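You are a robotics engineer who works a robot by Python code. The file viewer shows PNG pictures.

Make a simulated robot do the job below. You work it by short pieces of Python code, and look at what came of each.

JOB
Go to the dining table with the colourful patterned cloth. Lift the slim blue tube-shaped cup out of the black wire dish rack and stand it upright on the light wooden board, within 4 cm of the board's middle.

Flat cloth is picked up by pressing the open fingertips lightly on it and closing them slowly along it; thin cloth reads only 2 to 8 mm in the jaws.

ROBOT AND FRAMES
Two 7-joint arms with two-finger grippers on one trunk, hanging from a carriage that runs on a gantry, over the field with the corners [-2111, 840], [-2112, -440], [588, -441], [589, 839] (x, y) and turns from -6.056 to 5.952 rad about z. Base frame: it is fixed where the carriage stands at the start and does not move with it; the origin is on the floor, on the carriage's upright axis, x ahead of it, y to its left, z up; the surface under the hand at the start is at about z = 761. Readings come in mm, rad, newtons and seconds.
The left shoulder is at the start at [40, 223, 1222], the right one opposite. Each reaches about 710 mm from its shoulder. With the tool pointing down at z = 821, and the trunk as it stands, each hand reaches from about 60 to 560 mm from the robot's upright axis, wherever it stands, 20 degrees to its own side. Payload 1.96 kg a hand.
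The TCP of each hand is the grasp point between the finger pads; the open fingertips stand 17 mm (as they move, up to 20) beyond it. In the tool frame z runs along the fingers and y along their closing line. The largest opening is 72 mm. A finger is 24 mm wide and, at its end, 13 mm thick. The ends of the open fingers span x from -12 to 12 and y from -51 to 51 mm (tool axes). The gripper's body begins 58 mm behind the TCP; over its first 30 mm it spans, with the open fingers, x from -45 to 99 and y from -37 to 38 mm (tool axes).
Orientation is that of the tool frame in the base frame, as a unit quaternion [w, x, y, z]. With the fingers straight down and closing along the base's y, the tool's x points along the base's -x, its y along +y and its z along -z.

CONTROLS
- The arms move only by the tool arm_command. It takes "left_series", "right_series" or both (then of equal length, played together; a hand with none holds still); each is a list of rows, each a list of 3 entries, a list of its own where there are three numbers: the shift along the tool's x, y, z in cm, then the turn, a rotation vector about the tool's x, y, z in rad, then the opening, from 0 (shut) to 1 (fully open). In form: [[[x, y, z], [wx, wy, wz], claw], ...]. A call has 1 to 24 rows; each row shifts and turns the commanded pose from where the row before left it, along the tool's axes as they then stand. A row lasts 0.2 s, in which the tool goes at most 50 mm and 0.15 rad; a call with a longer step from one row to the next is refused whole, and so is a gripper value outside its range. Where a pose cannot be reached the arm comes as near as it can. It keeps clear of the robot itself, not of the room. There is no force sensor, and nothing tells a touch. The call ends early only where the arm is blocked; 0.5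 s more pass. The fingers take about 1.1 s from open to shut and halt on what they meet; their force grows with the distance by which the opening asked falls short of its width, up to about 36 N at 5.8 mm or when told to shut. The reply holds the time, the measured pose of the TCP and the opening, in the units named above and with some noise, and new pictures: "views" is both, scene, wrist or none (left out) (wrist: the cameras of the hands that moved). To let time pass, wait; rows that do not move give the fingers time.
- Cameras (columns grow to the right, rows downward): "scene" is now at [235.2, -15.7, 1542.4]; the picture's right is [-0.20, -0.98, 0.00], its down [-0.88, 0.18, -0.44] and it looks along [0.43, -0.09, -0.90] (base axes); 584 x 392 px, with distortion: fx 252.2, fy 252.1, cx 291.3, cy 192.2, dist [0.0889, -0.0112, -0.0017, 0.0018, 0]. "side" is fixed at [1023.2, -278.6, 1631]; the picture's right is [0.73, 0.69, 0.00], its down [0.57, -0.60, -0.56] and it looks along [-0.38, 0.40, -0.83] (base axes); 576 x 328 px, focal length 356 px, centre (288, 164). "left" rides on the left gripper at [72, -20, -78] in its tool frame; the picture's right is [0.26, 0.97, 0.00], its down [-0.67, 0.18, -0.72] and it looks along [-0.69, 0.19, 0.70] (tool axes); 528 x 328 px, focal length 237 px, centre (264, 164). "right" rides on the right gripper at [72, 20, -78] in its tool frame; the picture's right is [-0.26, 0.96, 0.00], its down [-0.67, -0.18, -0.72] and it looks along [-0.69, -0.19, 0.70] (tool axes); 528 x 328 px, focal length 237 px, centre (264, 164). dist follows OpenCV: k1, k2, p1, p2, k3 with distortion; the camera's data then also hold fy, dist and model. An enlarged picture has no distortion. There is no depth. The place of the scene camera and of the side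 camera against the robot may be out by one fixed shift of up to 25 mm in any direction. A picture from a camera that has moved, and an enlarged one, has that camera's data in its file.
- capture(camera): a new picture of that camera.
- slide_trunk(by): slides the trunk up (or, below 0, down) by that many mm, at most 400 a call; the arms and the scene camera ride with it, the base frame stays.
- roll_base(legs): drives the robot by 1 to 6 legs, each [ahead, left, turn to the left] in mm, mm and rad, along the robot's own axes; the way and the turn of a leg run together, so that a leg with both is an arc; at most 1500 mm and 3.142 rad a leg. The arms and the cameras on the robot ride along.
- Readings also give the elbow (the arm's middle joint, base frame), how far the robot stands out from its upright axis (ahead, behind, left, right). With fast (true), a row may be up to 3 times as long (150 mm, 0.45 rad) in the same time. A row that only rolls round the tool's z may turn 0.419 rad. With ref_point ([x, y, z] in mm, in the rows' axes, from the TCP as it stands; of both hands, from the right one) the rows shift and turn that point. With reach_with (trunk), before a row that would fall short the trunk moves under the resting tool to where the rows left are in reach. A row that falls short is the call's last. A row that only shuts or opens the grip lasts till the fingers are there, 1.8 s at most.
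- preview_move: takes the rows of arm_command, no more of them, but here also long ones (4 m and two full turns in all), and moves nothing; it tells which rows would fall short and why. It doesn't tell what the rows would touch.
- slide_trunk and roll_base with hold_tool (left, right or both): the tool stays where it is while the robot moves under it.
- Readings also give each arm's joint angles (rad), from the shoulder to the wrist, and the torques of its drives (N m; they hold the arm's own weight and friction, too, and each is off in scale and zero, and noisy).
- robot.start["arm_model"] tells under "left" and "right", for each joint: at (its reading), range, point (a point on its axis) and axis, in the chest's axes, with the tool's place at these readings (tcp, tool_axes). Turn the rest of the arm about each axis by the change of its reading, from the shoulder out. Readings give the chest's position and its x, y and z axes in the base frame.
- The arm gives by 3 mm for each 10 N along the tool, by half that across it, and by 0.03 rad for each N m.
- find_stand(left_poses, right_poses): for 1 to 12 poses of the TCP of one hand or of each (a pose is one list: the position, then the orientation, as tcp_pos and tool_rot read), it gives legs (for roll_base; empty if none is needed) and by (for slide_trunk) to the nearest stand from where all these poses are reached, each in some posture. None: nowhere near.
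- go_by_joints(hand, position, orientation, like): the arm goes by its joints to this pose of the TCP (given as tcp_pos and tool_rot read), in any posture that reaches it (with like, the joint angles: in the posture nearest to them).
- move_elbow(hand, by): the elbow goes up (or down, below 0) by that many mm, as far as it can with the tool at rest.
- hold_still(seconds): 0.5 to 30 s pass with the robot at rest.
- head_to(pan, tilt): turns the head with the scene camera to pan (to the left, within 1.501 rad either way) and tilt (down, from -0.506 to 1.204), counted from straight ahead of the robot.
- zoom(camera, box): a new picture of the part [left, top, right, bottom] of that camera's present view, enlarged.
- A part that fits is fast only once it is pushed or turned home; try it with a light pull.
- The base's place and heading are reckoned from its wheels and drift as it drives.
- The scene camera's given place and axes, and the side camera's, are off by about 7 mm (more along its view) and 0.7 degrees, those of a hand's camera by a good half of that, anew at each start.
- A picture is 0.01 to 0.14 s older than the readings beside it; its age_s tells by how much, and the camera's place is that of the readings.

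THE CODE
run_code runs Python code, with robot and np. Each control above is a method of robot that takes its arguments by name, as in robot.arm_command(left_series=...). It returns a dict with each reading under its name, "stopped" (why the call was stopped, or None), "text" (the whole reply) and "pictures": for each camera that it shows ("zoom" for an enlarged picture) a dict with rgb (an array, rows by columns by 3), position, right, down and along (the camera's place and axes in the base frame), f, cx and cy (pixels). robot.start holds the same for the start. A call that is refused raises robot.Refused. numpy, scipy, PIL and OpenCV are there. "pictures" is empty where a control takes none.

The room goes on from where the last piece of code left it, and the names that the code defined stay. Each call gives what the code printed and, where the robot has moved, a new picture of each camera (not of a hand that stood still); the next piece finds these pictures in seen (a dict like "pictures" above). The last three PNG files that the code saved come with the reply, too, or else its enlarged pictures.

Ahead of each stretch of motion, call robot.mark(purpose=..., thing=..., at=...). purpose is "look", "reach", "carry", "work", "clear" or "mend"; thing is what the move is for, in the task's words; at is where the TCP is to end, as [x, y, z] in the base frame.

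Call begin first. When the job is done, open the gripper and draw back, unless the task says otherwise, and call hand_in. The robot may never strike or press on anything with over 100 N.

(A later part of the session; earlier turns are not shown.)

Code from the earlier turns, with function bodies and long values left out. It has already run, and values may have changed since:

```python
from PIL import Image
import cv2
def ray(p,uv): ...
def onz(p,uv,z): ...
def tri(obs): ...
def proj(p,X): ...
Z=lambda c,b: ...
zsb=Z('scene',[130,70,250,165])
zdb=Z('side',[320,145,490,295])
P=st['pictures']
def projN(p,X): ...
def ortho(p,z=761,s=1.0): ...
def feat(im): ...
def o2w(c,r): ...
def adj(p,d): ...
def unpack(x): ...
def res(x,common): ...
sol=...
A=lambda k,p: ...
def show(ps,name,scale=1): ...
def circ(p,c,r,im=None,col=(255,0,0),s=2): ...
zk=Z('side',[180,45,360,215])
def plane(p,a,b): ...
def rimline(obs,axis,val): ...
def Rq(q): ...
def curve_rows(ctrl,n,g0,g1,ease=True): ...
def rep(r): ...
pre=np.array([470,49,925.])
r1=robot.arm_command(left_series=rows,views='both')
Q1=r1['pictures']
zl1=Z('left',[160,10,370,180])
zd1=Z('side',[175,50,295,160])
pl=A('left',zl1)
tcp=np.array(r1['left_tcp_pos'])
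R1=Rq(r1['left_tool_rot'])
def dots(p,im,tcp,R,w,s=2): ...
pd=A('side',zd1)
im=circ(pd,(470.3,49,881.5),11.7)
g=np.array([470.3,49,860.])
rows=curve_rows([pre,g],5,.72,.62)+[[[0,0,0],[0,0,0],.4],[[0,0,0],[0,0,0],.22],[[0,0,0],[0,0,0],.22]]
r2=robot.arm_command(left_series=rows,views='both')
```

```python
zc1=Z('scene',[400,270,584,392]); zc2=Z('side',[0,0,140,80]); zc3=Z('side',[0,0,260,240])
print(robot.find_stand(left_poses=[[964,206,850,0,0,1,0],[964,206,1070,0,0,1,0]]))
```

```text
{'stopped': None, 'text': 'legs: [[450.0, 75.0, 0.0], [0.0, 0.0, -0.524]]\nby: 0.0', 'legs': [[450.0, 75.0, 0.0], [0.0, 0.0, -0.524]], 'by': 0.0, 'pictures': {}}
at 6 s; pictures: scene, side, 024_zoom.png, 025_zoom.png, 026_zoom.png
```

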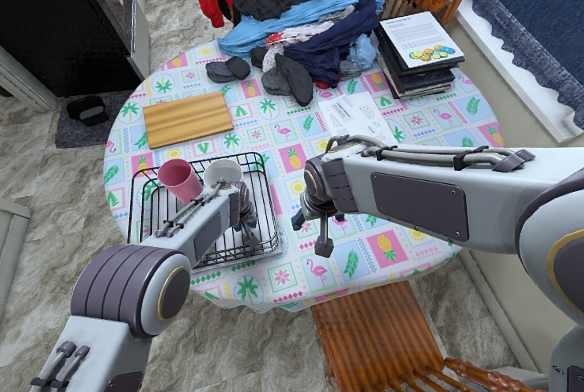

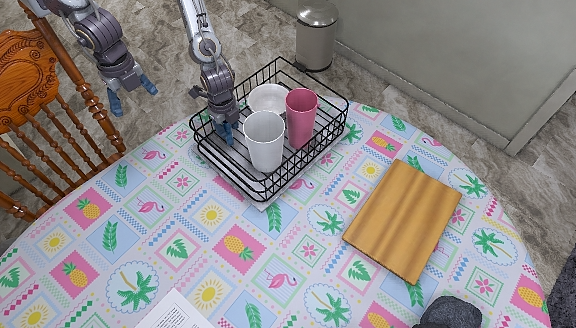

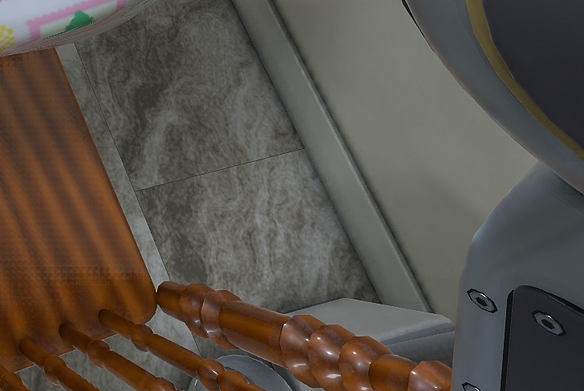

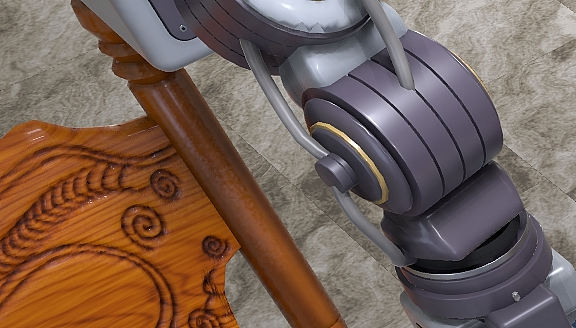

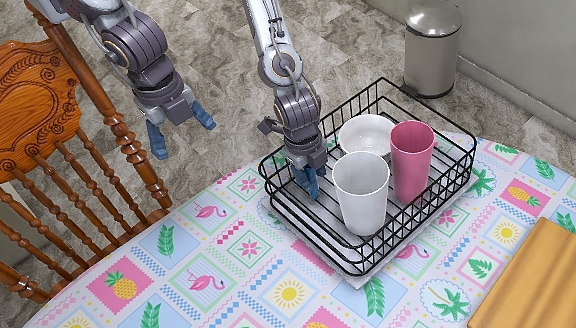

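```python
S=A('scene',P['scene']);Sd=A('side',P['side'])
print('right post foot',tri([(A('scene',zc1),(160,298)),(A('side',zc3),(45,297))]))
for z in (430,460,490):
    print(z,'seat left edge',onz(S,(311,306),z),onz(S,(334,390),z),'left post foot',onz(A('side',zc3),(168,208),z))
for z in (900,1000,1050,1100,1150,1200):
    print(z,'finial',onz(A('side',zc2),(85,2),z),'post',onz(A('side',zc2),(150,85),z))
```

```text
right post foot (array([ -17.33, -520.64,  444.04]), [0.3, 0.3])
430 seat left edge [ 240.23 -114.17  430.  ] [ -17.85 -125.75  430.  ] left post foot [ -44.55 -140.36  430.  ]
460 seat left edge [ 239.77 -111.66  460.  ] [ -11.23 -122.92  460.  ] left post foot [ -17.59 -144.16  460.  ]
490 seat left edge [ 239.3  -109.15  490.  ] [  -4.61 -120.09  490.  ] left post foot [   9.38 -147.96  490.  ]
900 finial [-434.06  -87.94  900.  ] post [-284.51 -102.86  900.  ]
1000 finial [-229.96 -116.34 1000.  ] post [-101.45 -129.16 1000.  ]
1050 finial [-127.91 -130.54 1050.  ] post [  -9.92 -142.32 1050.  ]
1100 finial [ -25.86 -144.74 1100.  ] post [  81.61 -155.47 1100.  ]
1150 finial [  76.19 -158.95 1150.  ] post [ 173.14 -168.62 1150.  ]
1200 finial [ 178.23 -173.15 1200.  ] post [ 264.67 -181.78 1200.  ]
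at 6 s; pictures: none, as the robot has not moved
```

```python
up=np.array([470.3,206,1075.])
rows=curve_rows([g,[470.3,49,1010],[470.3,49,1075],up],13,.22,.22)
print(robot.preview_move(left_series=rows+curve_rows([up,[470.3,206,848]],9,.22,.22))['text'])
robot.mark(purpose='carry',thing='slim blue tube-shaped cup',at=[964,206,850])
r3=robot.arm_command(left_series=rows,views='both')
rep(r3)
zl3=Z('left',[160,10,370,230])
```

```text
every row is in reach
stopped None
time 8.7
left_tcp_pos [470.6, 206.0, 1074.3]
left_tool_rot [0.001, 0.0, 1.0, -0.001]
left_gripper_width 23.1
right_tcp_pos [383.3, -118.0, 1035.5]
robot x, y, heading [1.4, 6.1, -0.004]
chest position [-0.2, 0.6, 1223.1]
left_joint torques [11.26, 2.41, 0.82, -4.52, 0.14, -0.15, 0.05]
at 9 s; pictures: scene, left, side, 031_zoom.png
```

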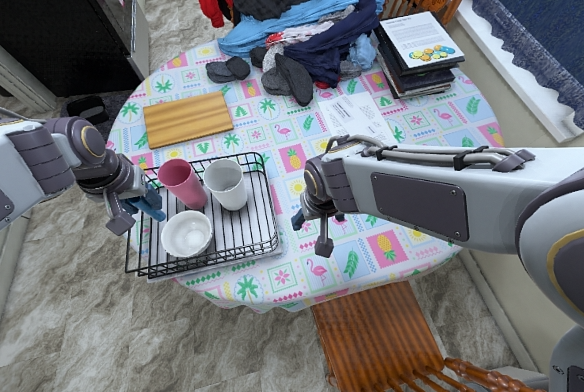

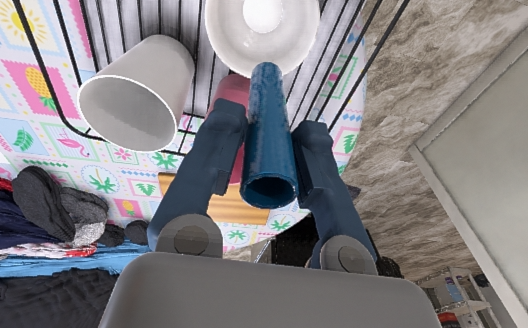

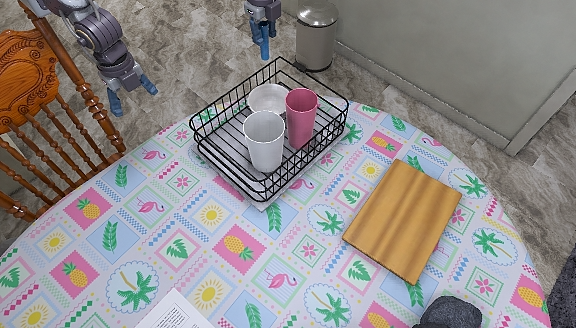

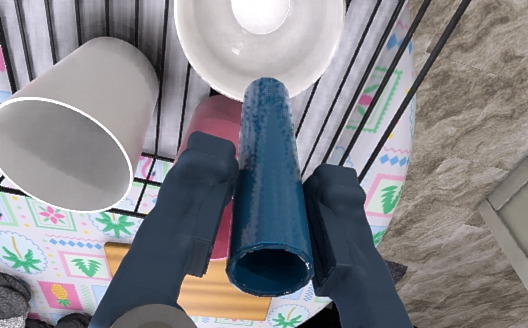

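```python
r4=robot.roll_base(legs=[[494,0,0]])
rep(r4)
Q4={k:robot.capture(camera=k)['pictures'][k] for k in ('scene','left','side','right')}
for k in Q4: print(k,Q4[k]['position'],Q4[k]['along'])
```

```text
stopped stopped in leg 1: the robot was blocked; the commanded pose is now the measured one
time 28.9
left_tcp_pos [940.6, 205.7, 1076.4]
left_tool_rot [0.001, 0.0, 1.0, -0.001]
left_gripper_width 23.1
right_tcp_pos [853.6, -119.8, 1036.4]
robot x, y, heading [467.6, -4.7, -0.002]
chest position [470.2, -0.2, 1222.0]
left_joint torques [11.74, 1.74, 1.38, -3.91, 0.08, 0.05, 0.09]
scene [ 704.9  -15.9 1542.4] [ 0.43 -0.09 -0.9 ]
left [ 870.6  186.2 1153.9] [ 0.69  0.19 -0.7 ]
side [1023.2 -278.6 1631. ] [-0.38  0.4  -0.83]
right [ 783.4 -100.2 1114.3] [ 0.69 -0.19 -0.7 ]
at 29 s; pictures: scene, right, left, side
```

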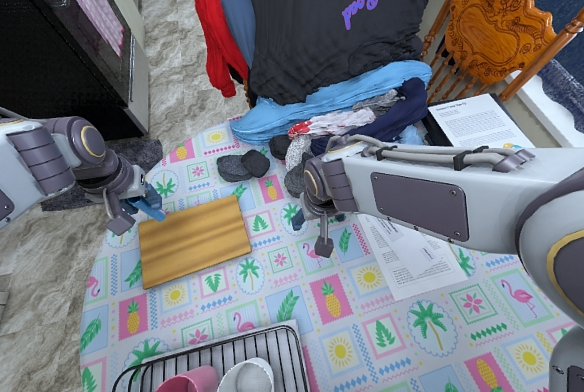

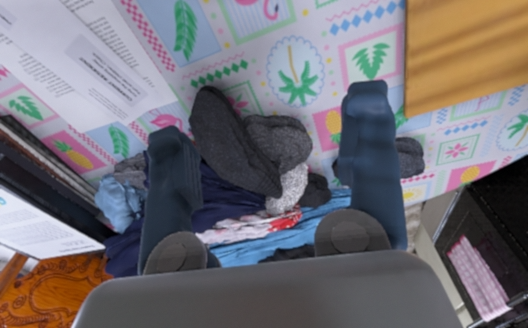

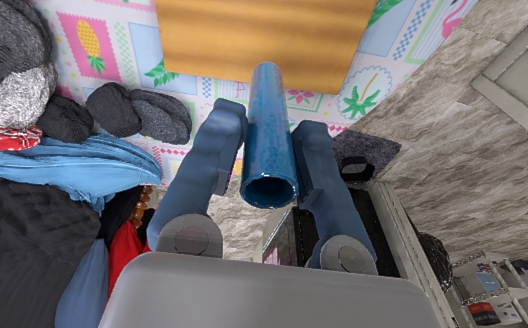

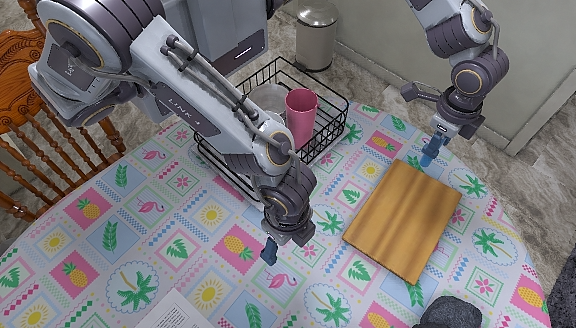

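```python
print(r4['text'])
ze1=Z('side',[120,0,360,200]); ze2=Z('scene',[100,290,330,392]); ze3=Z('side',[0,0,260,170])
print('white rim expected in scene',proj(A('scene',Q4['scene']),(589,80,929)),'pink',proj(A('scene',Q4['scene']),(610,193,951)))
```

```text
time: 28.9
left_tcp_pos: [940.6, 205.7, 1076.4]
left_tool_rot: [0.001, 0.0, 1.0, -0.001]
left_gripper_width: 23.1
left_joint angles: [2.393, -0.021, 0.035, 1.482, 0.01, -0.909, 0.033]
left_joint torques: [11.74, 1.74, 1.38, -3.91, 0.08, 0.05, 0.09]
left_elbow: [706.8, 214.3, 1393.4]
right_tcp_pos: [853.6, -119.8, 1036.4]
right_tool_rot: [0.0, 0.001, 1.0, 0.0]
right_gripper_width: 71.9
right_joint angles: [2.505, -0.103, 0.316, 1.88, 0.133, -0.621, 0.237]
right_joint torques: [11.02, 1.89, 0.8, -4.62, 0.13, -0.09, -0.04]
right_elbow: [685.0, -189.0, 1413.6]
trunk travel left (down, up): [-625.0, 215.0]
robot x, y, heading: [467.6, -4.7, -0.002]
stands out: [516.0, 94.0, 275.0, 279.0]
chest position: [470.2, -0.2, 1222.0]
chest axes: [[1.0, -0.0013, 0.0001], [0.0013, 1.0, 0.0], [-0.0001, 0.0, 1.0]]
head pan, tilt: [-0.206, 1.114]
stopped in leg 1: the robot was blocked; the commanded pose is now the measured one
white rim expected in scene [245.87 395.76] pink [176.02 404.55]
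at 29 s; pictures: 039_zoom.png, 040_zoom.png, 041_zoom.png
```

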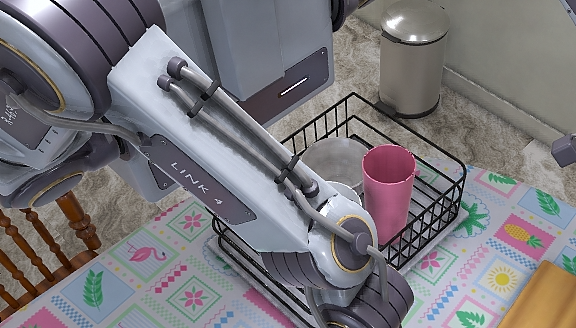

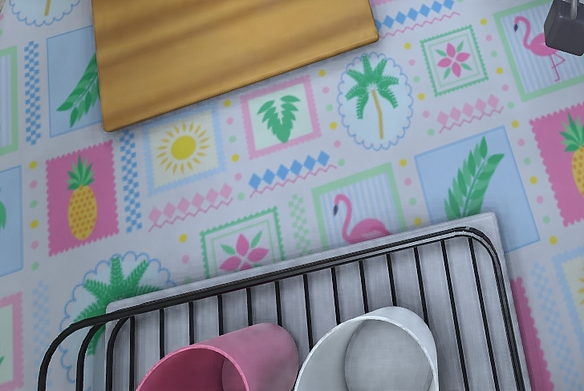

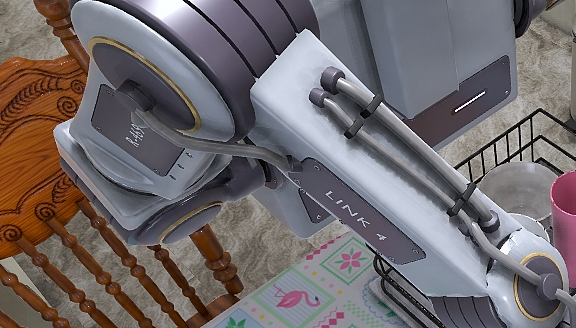

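```python
p=A('scene',ze2)
im=circ(p,(589.2,80.2,929.3),48); im=circ(p,(589.2,80.2,785),36,im,(255,255,0)); im=circ(p,(610.3,193.1,951),42,im,(0,255,0))
Image.fromarray(im).save('b1.png')
zk_now=Z('side',[180,45,360,215])
show([zk,zk_now],'b2.png',1.5)
pe=A('side',ze1)
for z in (900,950,1000,1050,1100,1150): print(z,onz(pe,(334,82),z),onz(pe,(262,130),z),onz(A('side',ze3),(307,237),z))
show([Z('side',[150,0,290,90]),Z('side',[220,80,330,160])],'b3.png',1.5)
```

```text
900 [366.7  312.97 900.  ] [365.58 137.91 900.  ] [364.79 -83.97 900.  ]
950 [412.43 270.57 950.  ] [411.39 107.83 950.  ] [410.66 -98.45 950.  ]
1000 [ 458.16  228.17 1000.  ] [ 457.2    77.74 1000.  ] [ 456.53 -112.93 1000.  ]
1050 [ 503.9   185.78 1050.  ] [ 503.01   47.65 1050.  ] [ 502.39 -127.41 1050.  ]
1100 [ 549.63  143.38 1100.  ] [ 548.82   17.57 1100.  ] [ 548.26 -141.9  1100.  ]
1150 [ 595.36  100.98 1150.  ] [ 594.64  -12.52 1150.  ] [ 594.13 -156.38 1150.  ]
at 29 s; pictures: b1.png, b2.png, b3.png
```

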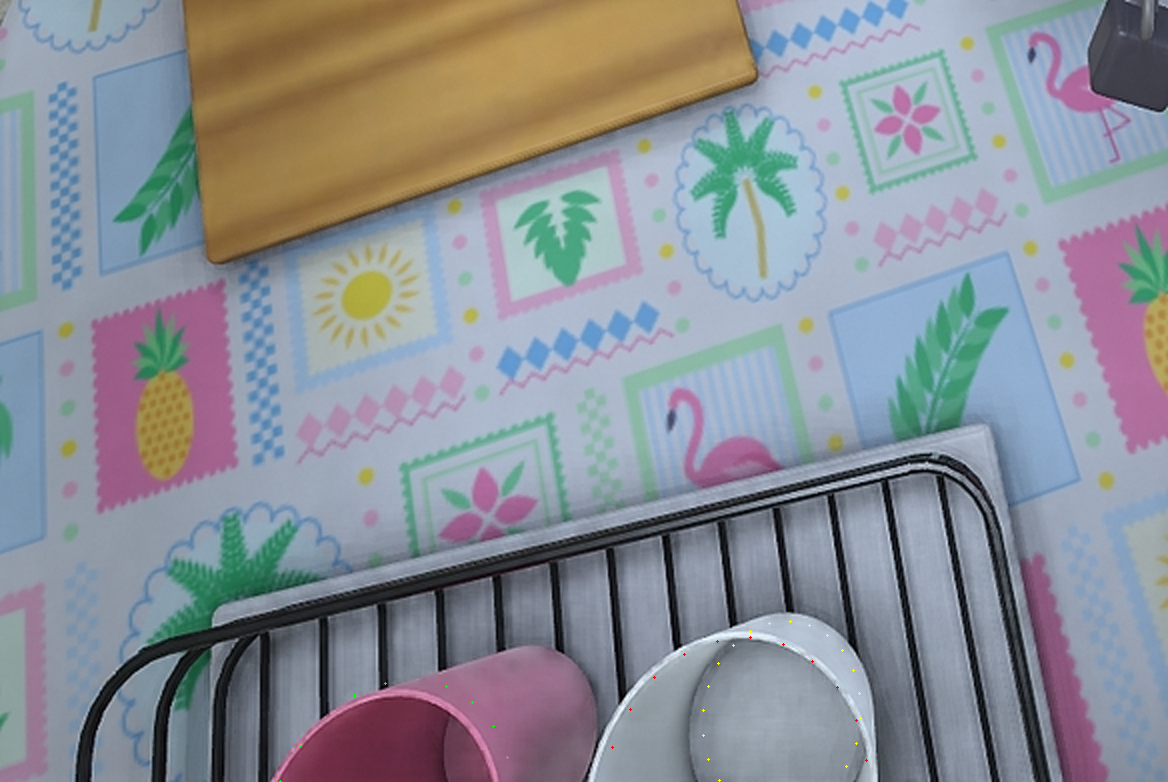

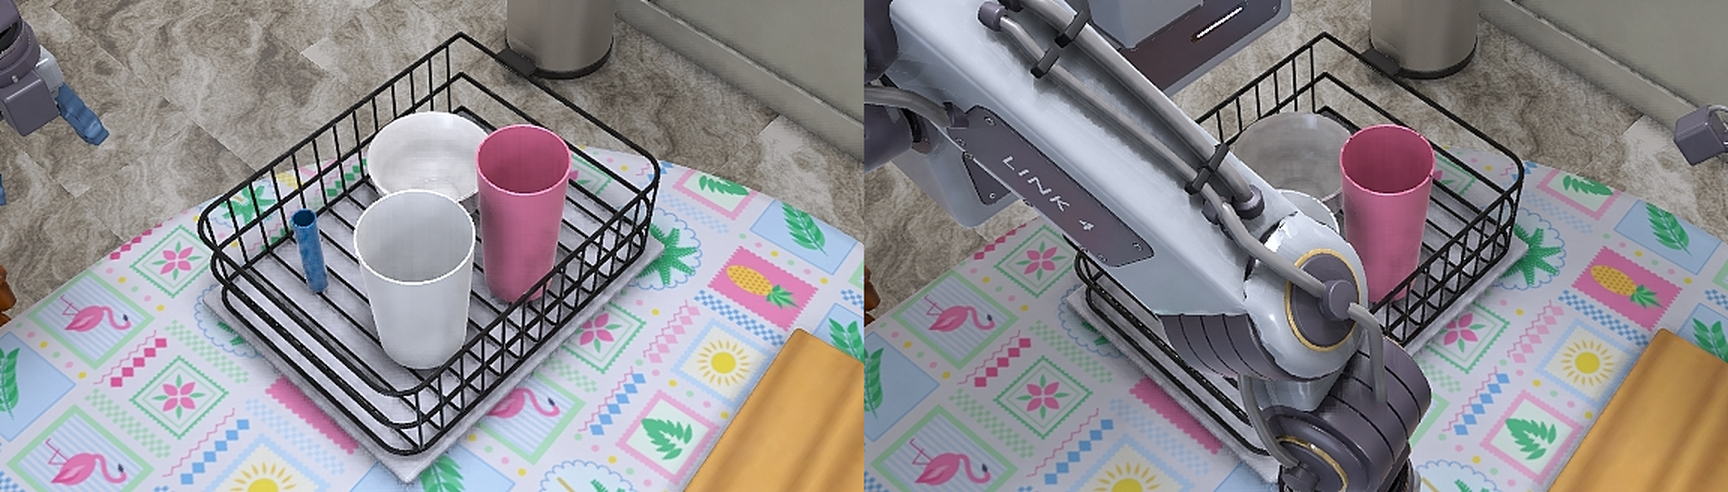

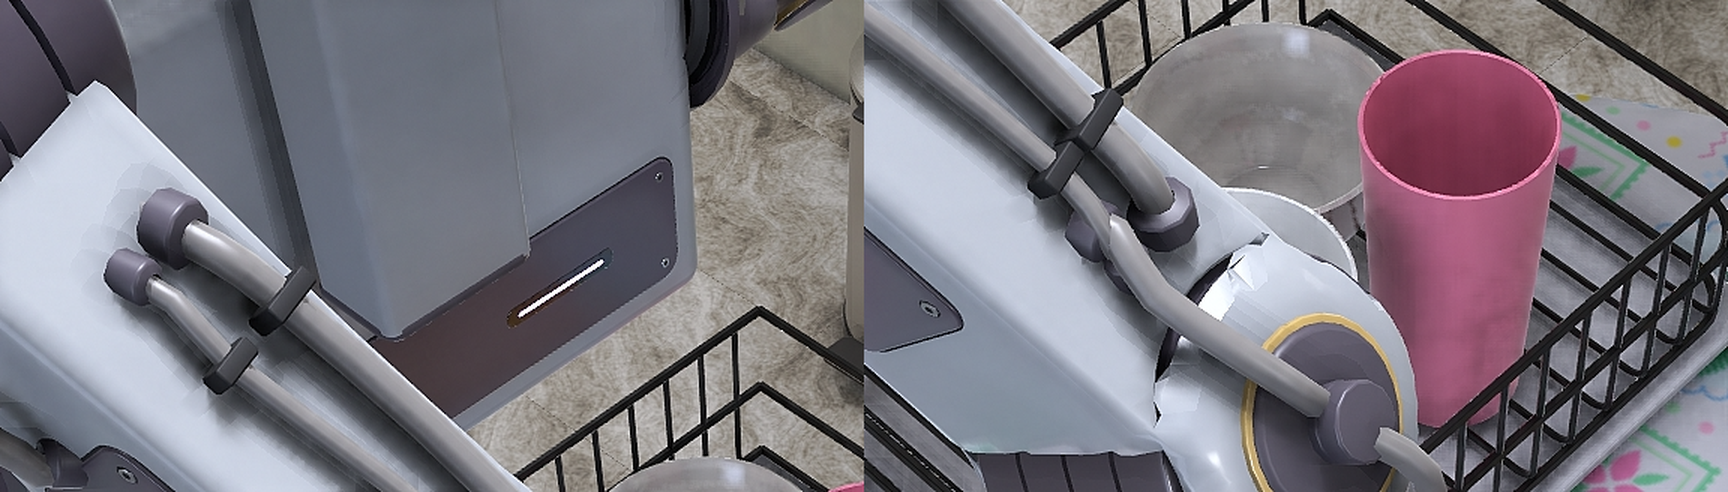

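```python
C0=sol.x[-12:].reshape(4,3)
print(C0)
crops={}
ims=[]
for k,idx in (('scene',[0,1,2,3]),('side',[0,1,2,3]),('left',[0,1]),('right',[1,2])):
    row=[]
    for i in idx:
        uv=proj(A(k,Q4[k]),C0[i]); H,W=Q4[k]['rgb'].shape[:2]
        if not(0<uv[0]<W and 0<uv[1]<H): print('out',k,i,uv); continue
        hw,hh=W/12,H/12
        cx=np.clip(uv[0],hw,W-hw);cy=np.clip(uv[1],hh,H-hh)
        z=Z(k,[int(cx-hw),int(cy-hh),int(cx+hw),int(cy+hh)])
        e=proj(A(k,z),C0[i])
        x0_=int(np.clip(e[0]-75,0,z['rgb'].shape[1]-150));y0_=int(np.clip(e[1]-75,0,z['rgb'].shape[0]-150))
        q=dict(z); s=2
        q['rgb']=cv2.resize(z['rgb'][y0_:y0_+150,x0_:x0_+150],None,fx=s,fy=s,interpolation=cv2.INTER_CUBIC)
        q['f']=z['f']*s;q['cx']=(z['cx']-x0_+.5)*s-.5;q['cy']=(z['cy']-y0_+.5)*s-.5
        crops[k,i]=q
        im=q['rgb'].copy(); e=proj(A(k,q),C0[i]); cv2.circle(im,(int(e[0]),int(e[1])),2,(255,0,0),-1)
        cv2.putText(im,f'{k}{i}',(5,15),0,.5,(0,0,0),1)
        ims.append(im); print(k,i,e)
while len(ims)%4: ims.append(np.zeros_like(ims[0]))
Image.fromarray(np.vstack([np.hstack(ims[j:j+4]) for j in range(0,len(ims),4)])).save('cr.png')
```

```text
[[1042.92  363.76  772.36]
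 [1079.98   72.91  769.8 ]
 [ 883.87   46.32  769.69]
 [ 849.3   340.67  772.01]]
scene 0 [152.01 151.95]
scene 1 [151.9  151.71]
scene 2 [151.14 150.51]
scene 3 [151.04 150.72]
side 0 [151.56 150.5 ]
side 1 [152.29 152.39]
side 2 [151.29 150.67]
side 3 [151.82 151.97]
left 0 [150.73 150.82]
left 1 [150.53 152.46]
right 1 [152.17 150.91]
out right 2 [405.26 -13.02]
at 29 s; pictures: cr.png
```

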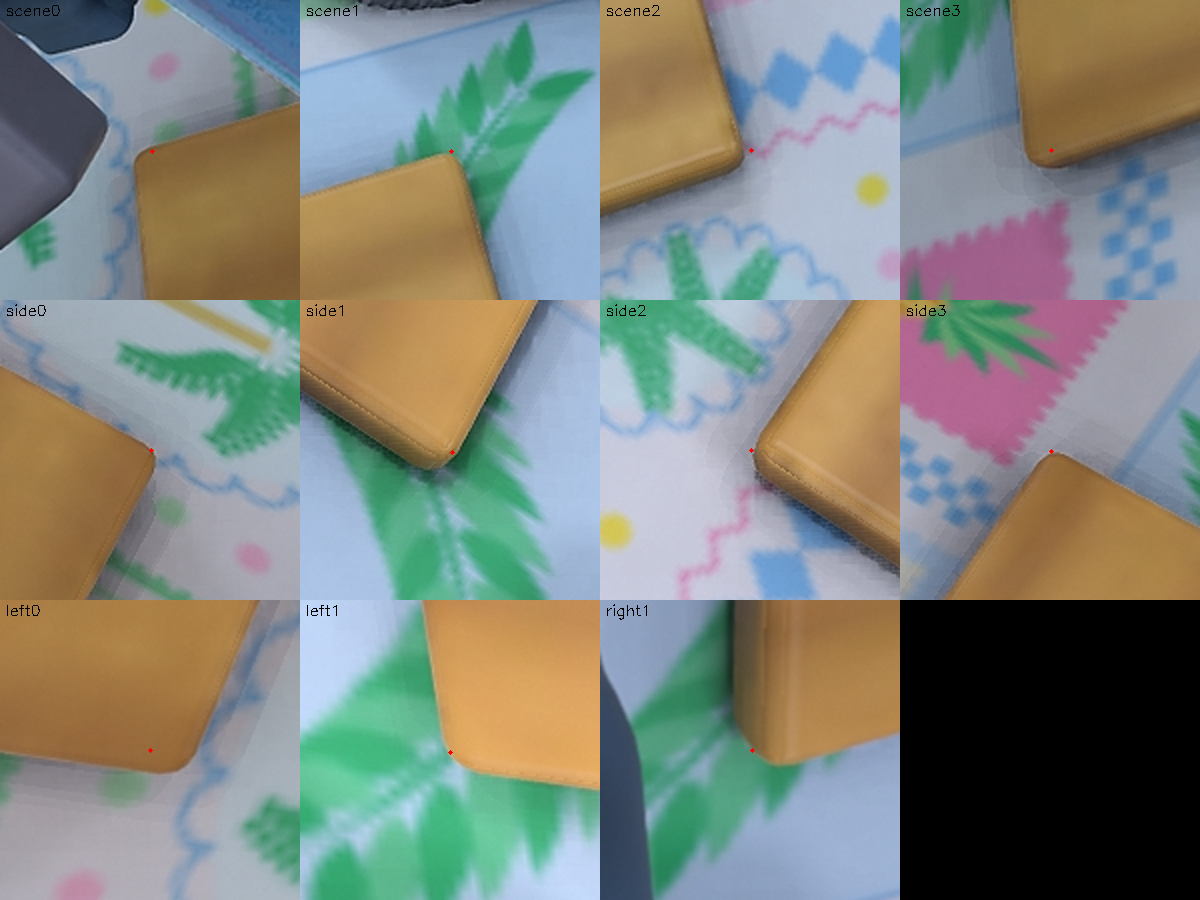

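```python
cur=np.array(r4['left_tcp_pos']); hov=np.array([963,208,882.])
rows=curve_rows([cur,[963,208,1000],hov],9,.22,.22)
pv=robot.preview_move(left_series=rows+curve_rows([hov,[963,208,848]],3,.22,.22))['text'];print(pv)
if pv.startswith('every'):
    robot.mark(purpose='carry',thing='slim blue tube-shaped cup',at=[963,208,854])
    r5=robot.arm_command(left_series=rows,views='both'); rep(r5)
    Q5={k:robot.capture(camera=k)['pictures'][k] for k in ('scene','left','side','right')}
    zl5=Z('left',[160,10,370,230]); zd5=Z('side',[360,160,460,250]); zs5=Z('scene',[150,200,230,270])
```

```text
every row is in reach
stopped None
time 31.1
left_tcp_pos [963.8, 208.0, 880.1]
left_tool_rot [0.001, 0.0, 1.0, 0.0]
left_gripper_width 23.1
right_tcp_pos [853.2, -119.8, 1036.3]
robot x, y, heading [467.6, -4.7, -0.002]
chest position [470.1, -0.2, 1222.0]
left_joint torques [13.45, 1.26, 1.45, -3.17, 0.07, 0.06, 0.08]
at 31 s; pictures: scene, left, side, 062_zoom.png, 063_zoom.png, 064_zoom.png
```

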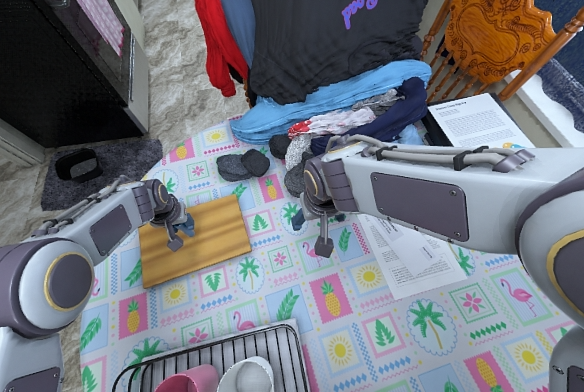

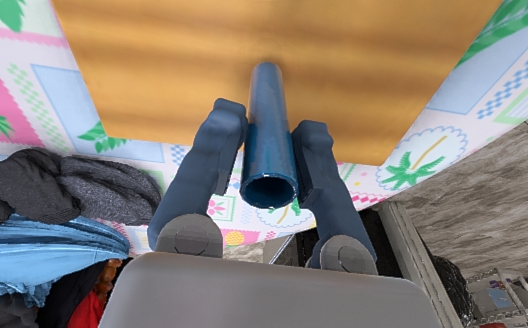

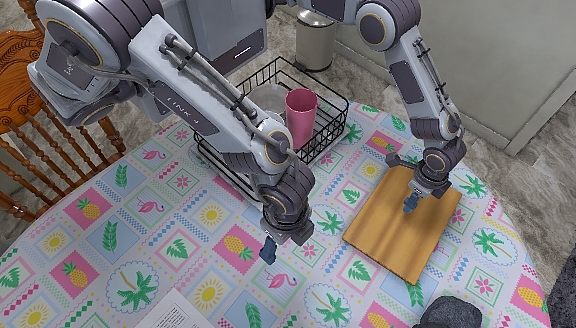

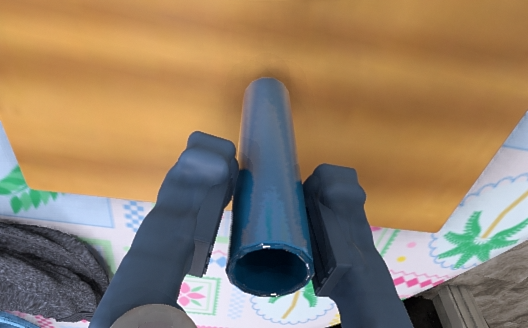

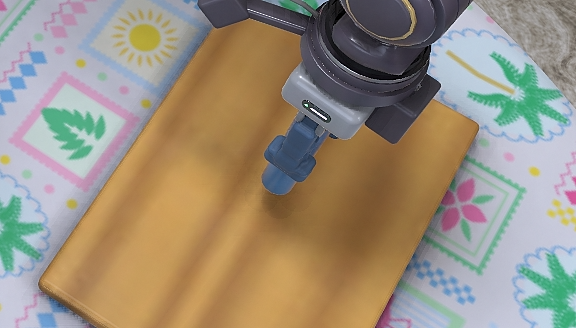

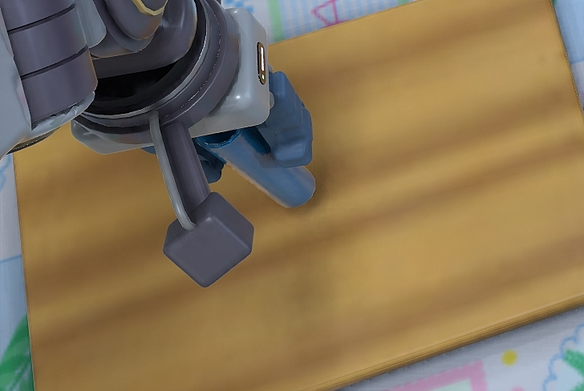

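```python
def orth(p,xr,yr,z,s=0.5):
    xs=np.arange(xr[1],xr[0],-s); ys=np.arange(yr[1],yr[0],-s)
    G=np.stack(np.broadcast_arrays(xs[:,None],ys[None,:],np.array(z,float)),-1).astype(float)
    u,v=projN(p,G)
    return cv2.remap(p['rgb'],u.astype(np.float32),v.astype(np.float32),cv2.INTER_CUBIC)
def hp(im,a=2,b=16):
    l=cv2.cvtColor(im,cv2.COLOR_RGB2LAB).astype(np.float32)
    return cv2.GaussianBlur(l,(0,0),a)-cv2.GaussianBlur(l,(0,0),b)
def ncc(a,b):
    a=a-a.mean((0,1));b=b-b.mean((0,1));return float((a*b).sum()/np.sqrt((a*a).sum()*(b*b).sum()))
def sweep(pa,pb,xr,yr,zs_,m=12):
    sc=[ncc(hp(orth(pa,xr,yr,z))[m:-m,m:-m],hp(orth(pb,xr,yr,z))[m:-m,m:-m]) for z in zs_]
    i=int(np.argmax(sc));return float(zs_[i]),round(sc[i],2)
zz=np.arange(750,795,0.5)
pa,pb=A('scene',zsb),A('side',zdb)
for nm,xr,yr in [('board',(900,1030),(100,200)),('board',(890,1025),(220,320)),('board',(890,1030),(100,320)),('cloth near',(790,850),(70,200)),('cloth near',(780,835),(230,330)),('cloth right',(900,1000),(-20,35)),('cloth left',(950,1080),(400,470)),('cloth far',(1110,1160),(120,330))]:
    print(nm,xr,yr,sweep(pa,pb,xr,yr,zz))
print('left two heights')
pa,pb=A('left',Q4['left']),A('left',Q5['left'])
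for nm,xr,yr in [('board',(975,1050),(100,160)),('board',(975,1035),(270,330)),('cloth',(1020,1130),(0,55)),('cloth',(1060,1150),(385,450))]:
    print(nm,xr,yr,sweep(pa,pb,xr,yr,zz))
print('left Q5 / side')
pa,pb=A('side',zdb),A('left',Q5['left'])
for nm,xr,yr in [('board',(950,1050),(100,160)),('board',(940,1030),(270,330)),('cloth',(1020,1100),(0,55)),('cloth',(1000,1100),(385,450))]:
    print(nm,xr,yr,sweep(pa,pb,xr,yr,zz))
t5=np.array(r5['left_tcp_pos']);foot=t5+np.array([0,0,-79.])
ims=[]
for k,z in(('side',zd5),('scene',zs5),('left',zl5)):
    im=circ(A(k,z),foot,10.7,col=(255,0,0)); e=(proj(A(k,z),foot)*2).astype(int)
    ims.append(cv2.resize(im[e[1]-120:e[1]+120,e[0]-120:e[0]+120],None,fx=2,fy=2))
show(ims,'f.png')
```

```text
board (900, 1030) (100, 200) (774.5, 0.99)
board (890, 1025) (220, 320) (775.0, 0.99)
board (890, 1030) (100, 320) (774.5, 0.99)
cloth near (790, 850) (70, 200) (760.0, 0.99)
cloth near (780, 835) (230, 330) (760.5, 0.48)
cloth right (900, 1000) (-20, 35) (759.5, 0.99)
cloth left (950, 1080) (400, 470) (759.5, 0.58)
cloth far (1110, 1160) (120, 330) (758.5, 0.98)
left two heights
board (975, 1050) (100, 160) (780.0, 0.98)
board (975, 1035) (270, 330) (766.5, 0.31)
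cloth (1020, 1130) (0, 55) (761.5, 0.89)
cloth (1060, 1150) (385, 450) (759.0, 0.73)
left Q5 / side
board (950, 1050) (100, 160) (779.0, 0.98)
board (940, 1030) (270, 330) (777.0, 0.49)
cloth (1020, 1100) (0, 55) (784.0, 0.09)
cloth (1000, 1100) (385, 450) (766.0, 0.5)
at 31 s; pictures: f.png
```

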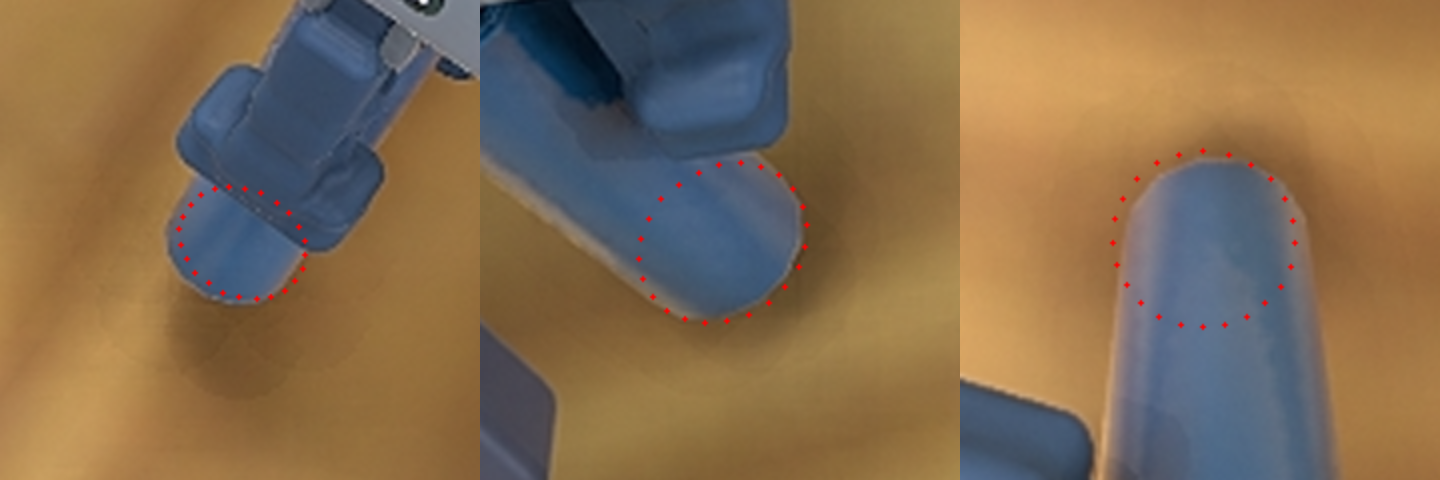

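```python
rows=[[[0,0,d],[0,0,0],.22] for d in (0.6,0.8,0.6,0.35,0.2,0.1)]
r6=robot.arm_command(left_series=rows,views='both'); rep(r6)
zl6=Z('left',[225,35,310,115]); zd6=Z('side',[385,185,435,235]); zs6=Z('scene',[170,220,215,255])
```

```text
stopped None
time 32.5
left_tcp_pos [961.9, 209.1, 855.1]
left_tool_rot [0.0, 0.0, 1.0, -0.001]
left_gripper_width 23.1
right_tcp_pos [853.2, -119.8, 1036.3]
robot x, y, heading [467.6, -4.7, -0.002]
chest position [470.1, -0.2, 1222.0]
left_joint torques [13.76, 2.3, 1.65, -3.27, 0.06, 0.1, 0.14]
at 33 s; pictures: scene, left, side, 067_zoom.png, 068_zoom.png, 069_zoom.png
```

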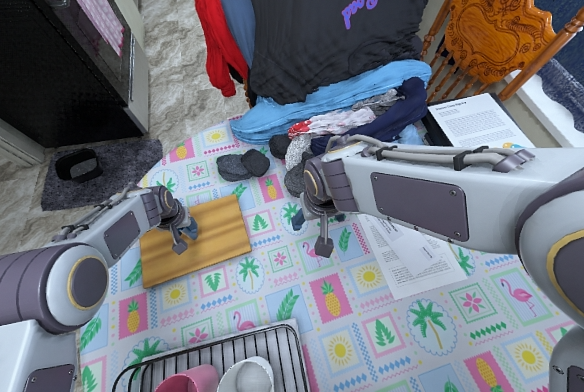

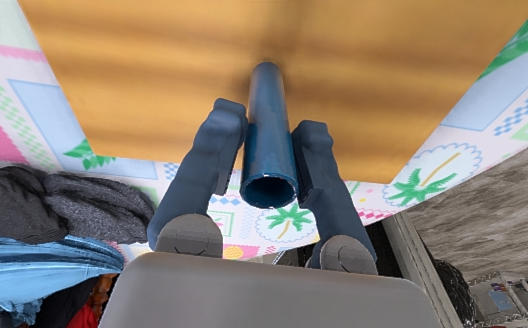

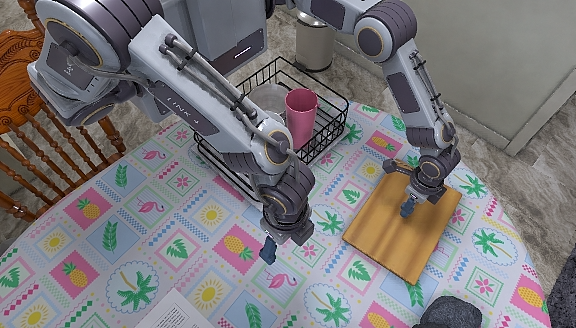

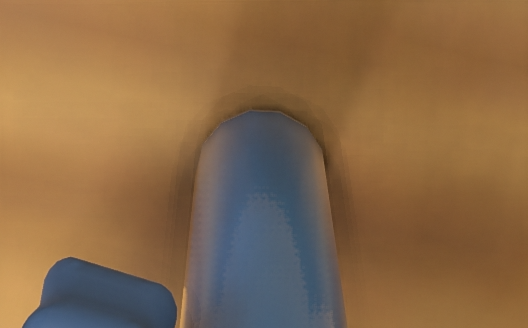

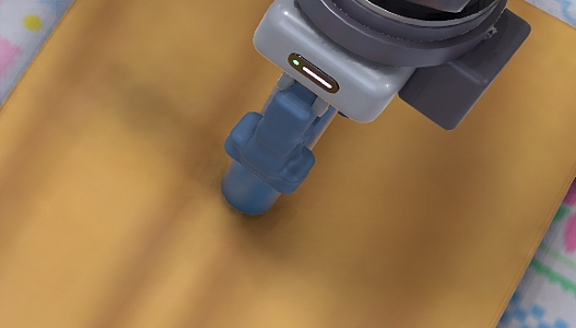

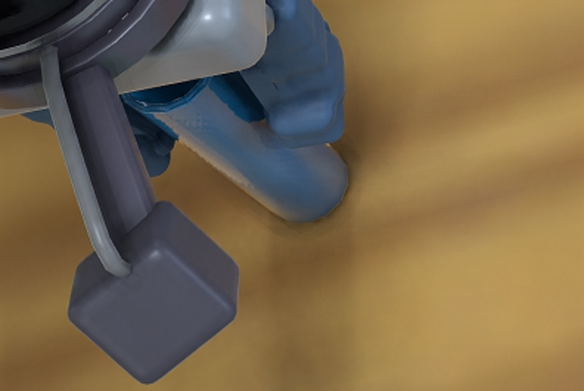

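```python
r7=robot.arm_command(left_series=[[[0,0,.2],[0,0,0],.22]],views='none'); rep(r7)
zl7=Z('left',[225,35,310,115]); zs7=Z('scene',[170,220,215,255])
show([zl6,zl7],'g.png',1.3)
```

```text
stopped None
time 33.1
left_tcp_pos [962.8, 208.7, 853.4]
left_tool_rot [0.001, 0.0, 1.0, -0.001]
left_gripper_width 23.1
right_tcp_pos [853.2, -119.8, 1036.3]
robot x, y, heading [467.6, -4.7, -0.002]
chest position [470.1, -0.2, 1222.0]
left_joint torques [13.22, 1.77, 1.52, -3.07, 0.1, 0.12, 0.12]
at 33 s; pictures: scene, side, g.png
```

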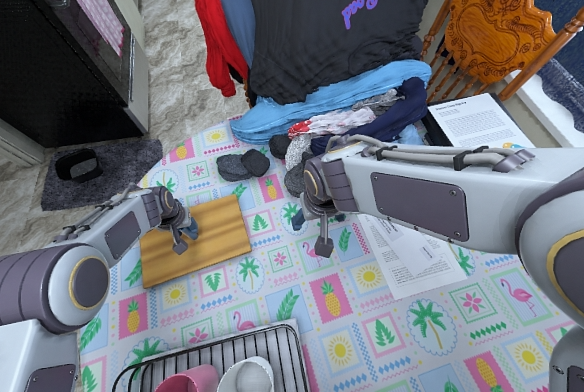

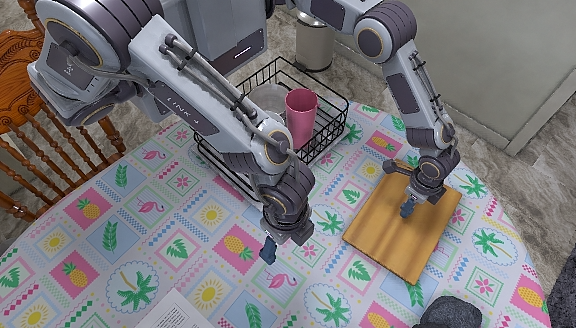

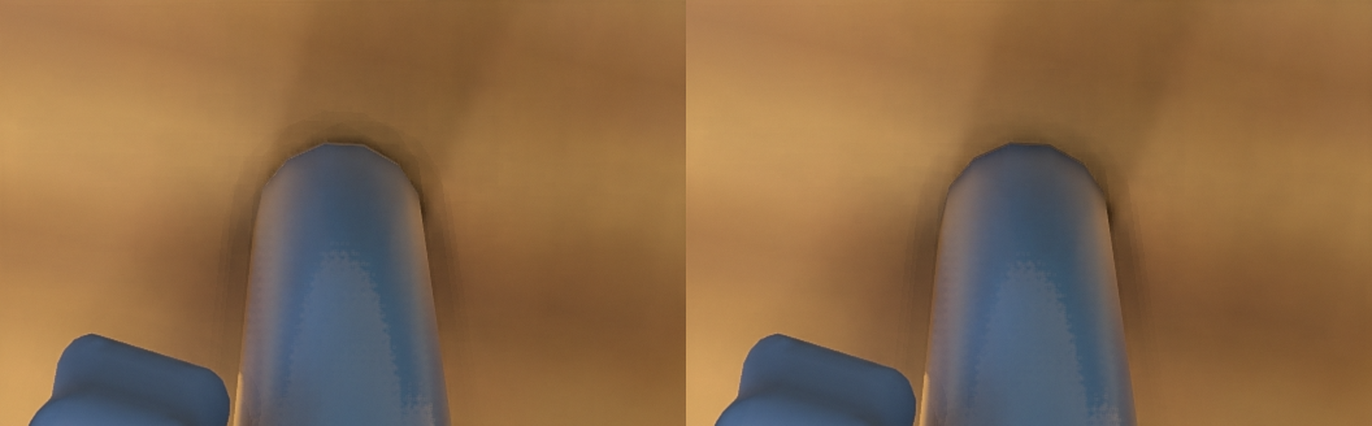

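```python
r8=robot.arm_command(left_series=[[[0,0,.13],[0,0,0],.22]],views='none'); print(r8['left_tcp_pos'],r8['left_joint torques'])
robot.mark(purpose='clear',thing='slim blue tube-shaped cup',at=[963,208,1000])
rows=[[[0,0,0],[0,0,0],.36],[[0,0,0],[0,0,0],.5],[[0,0,0],[0,0,0],.8]]+curve_rows([[963,208,852],[963,208,1000]],7,.8,1.0)
r9=robot.arm_command(left_series=rows,views='both'); rep(r9)
zd9=Z('side',[330,150,480,290]); zs9=Z('scene',[125,185,265,295]); zl9=Z('left',[130,0,400,170])
```

```text
[963.2, 208.7, 853.3] [11.43, 1.76, 1.32, -2.96, 0.18, 0.25, 0.07]
stopped None
time 37.2
left_tcp_pos [963.5, 208.9, 999.9]
left_tool_rot [0.001, 0.001, 1.0, 0.0]
left_gripper_width 71.5
right_tcp_pos [853.2, -119.7, 1036.3]
robot x, y, heading [467.6, -4.7, -0.002]
chest position [470.2, -0.2, 1222.0]
left_joint torques [13.27, 2.09, 1.29, -4.01, 0.09, -0.07, 0.09]
at 37 s; pictures: scene, left, side, 077_zoom.png, 078_zoom.png, 079_zoom.png
```

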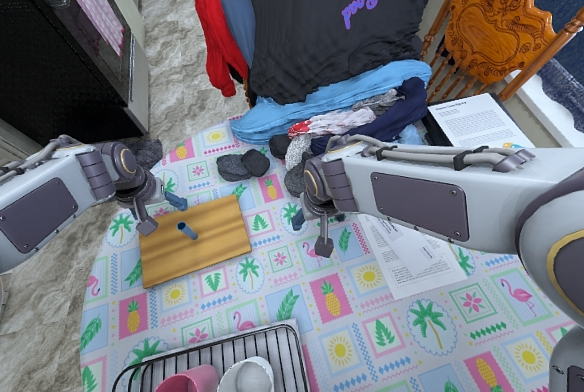

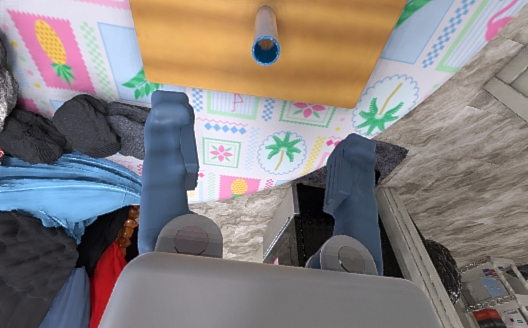

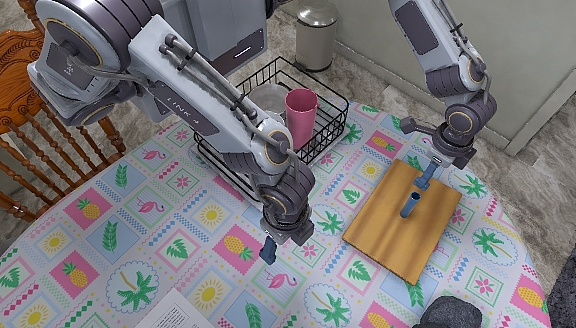

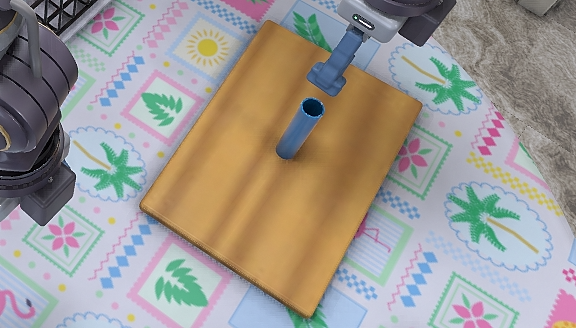

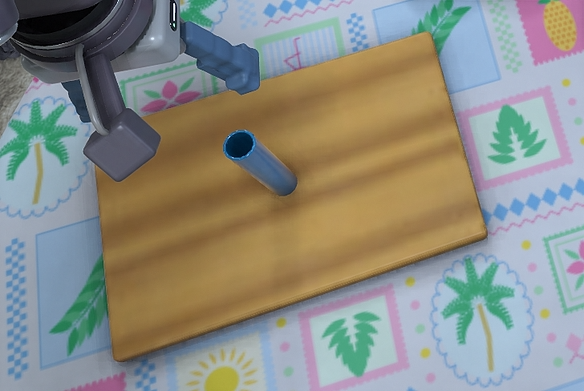

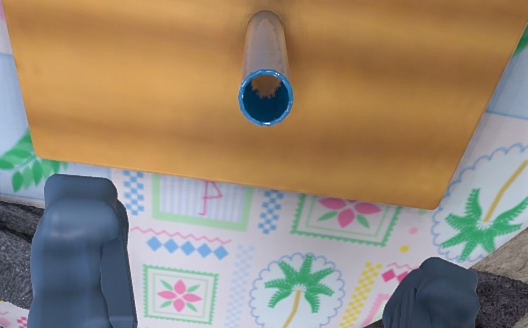

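```python
pd,ps=A('side',zd9),A('scene',zs9)
cn=np.array([onz(pd,uv,775) for uv in [(423,101),(311,313),(139,205),(268,19)]]);mid=cn.mean(0)
ft=onz(pd,(286,150),775);tp,e=tri([(pd,(312,107)),(ps,(239,145)),(A('left',zl9),(266,97))])
print('middle',mid,'foot',ft,'off',np.linalg.norm((ft-mid)[:2]),'rim',tp,e)
now=robot.capture(camera='side')['pictures']['side']
show([P['side'],now],'h.png',1.4)
print(robot.capture(camera='left')['pictures']['left']['age_s'])
show([Z('scene',[200,0,584,200])],'i.png',1.4)
```

```text
middle [963.98 205.37 775.  ] foot [962.82 205.56 775.  ] off 1.1719535467468116 rim [963.31 208.21 872.45] [2.4, 1.6, 1.0]
0.078
at 37 s; pictures: h.png, i.png
```

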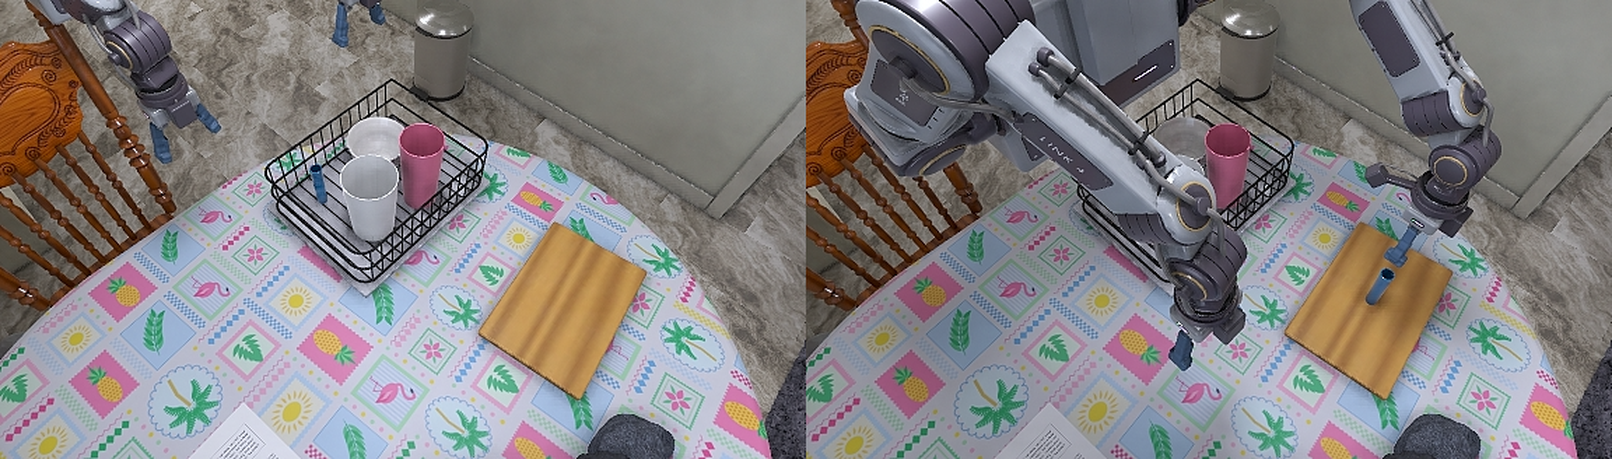

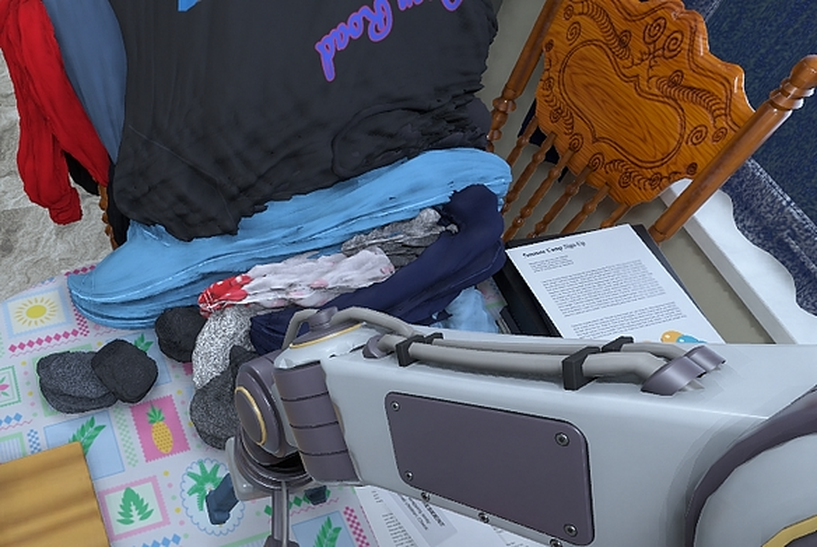

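Request:
hand_in()

```text
Handed in.
```

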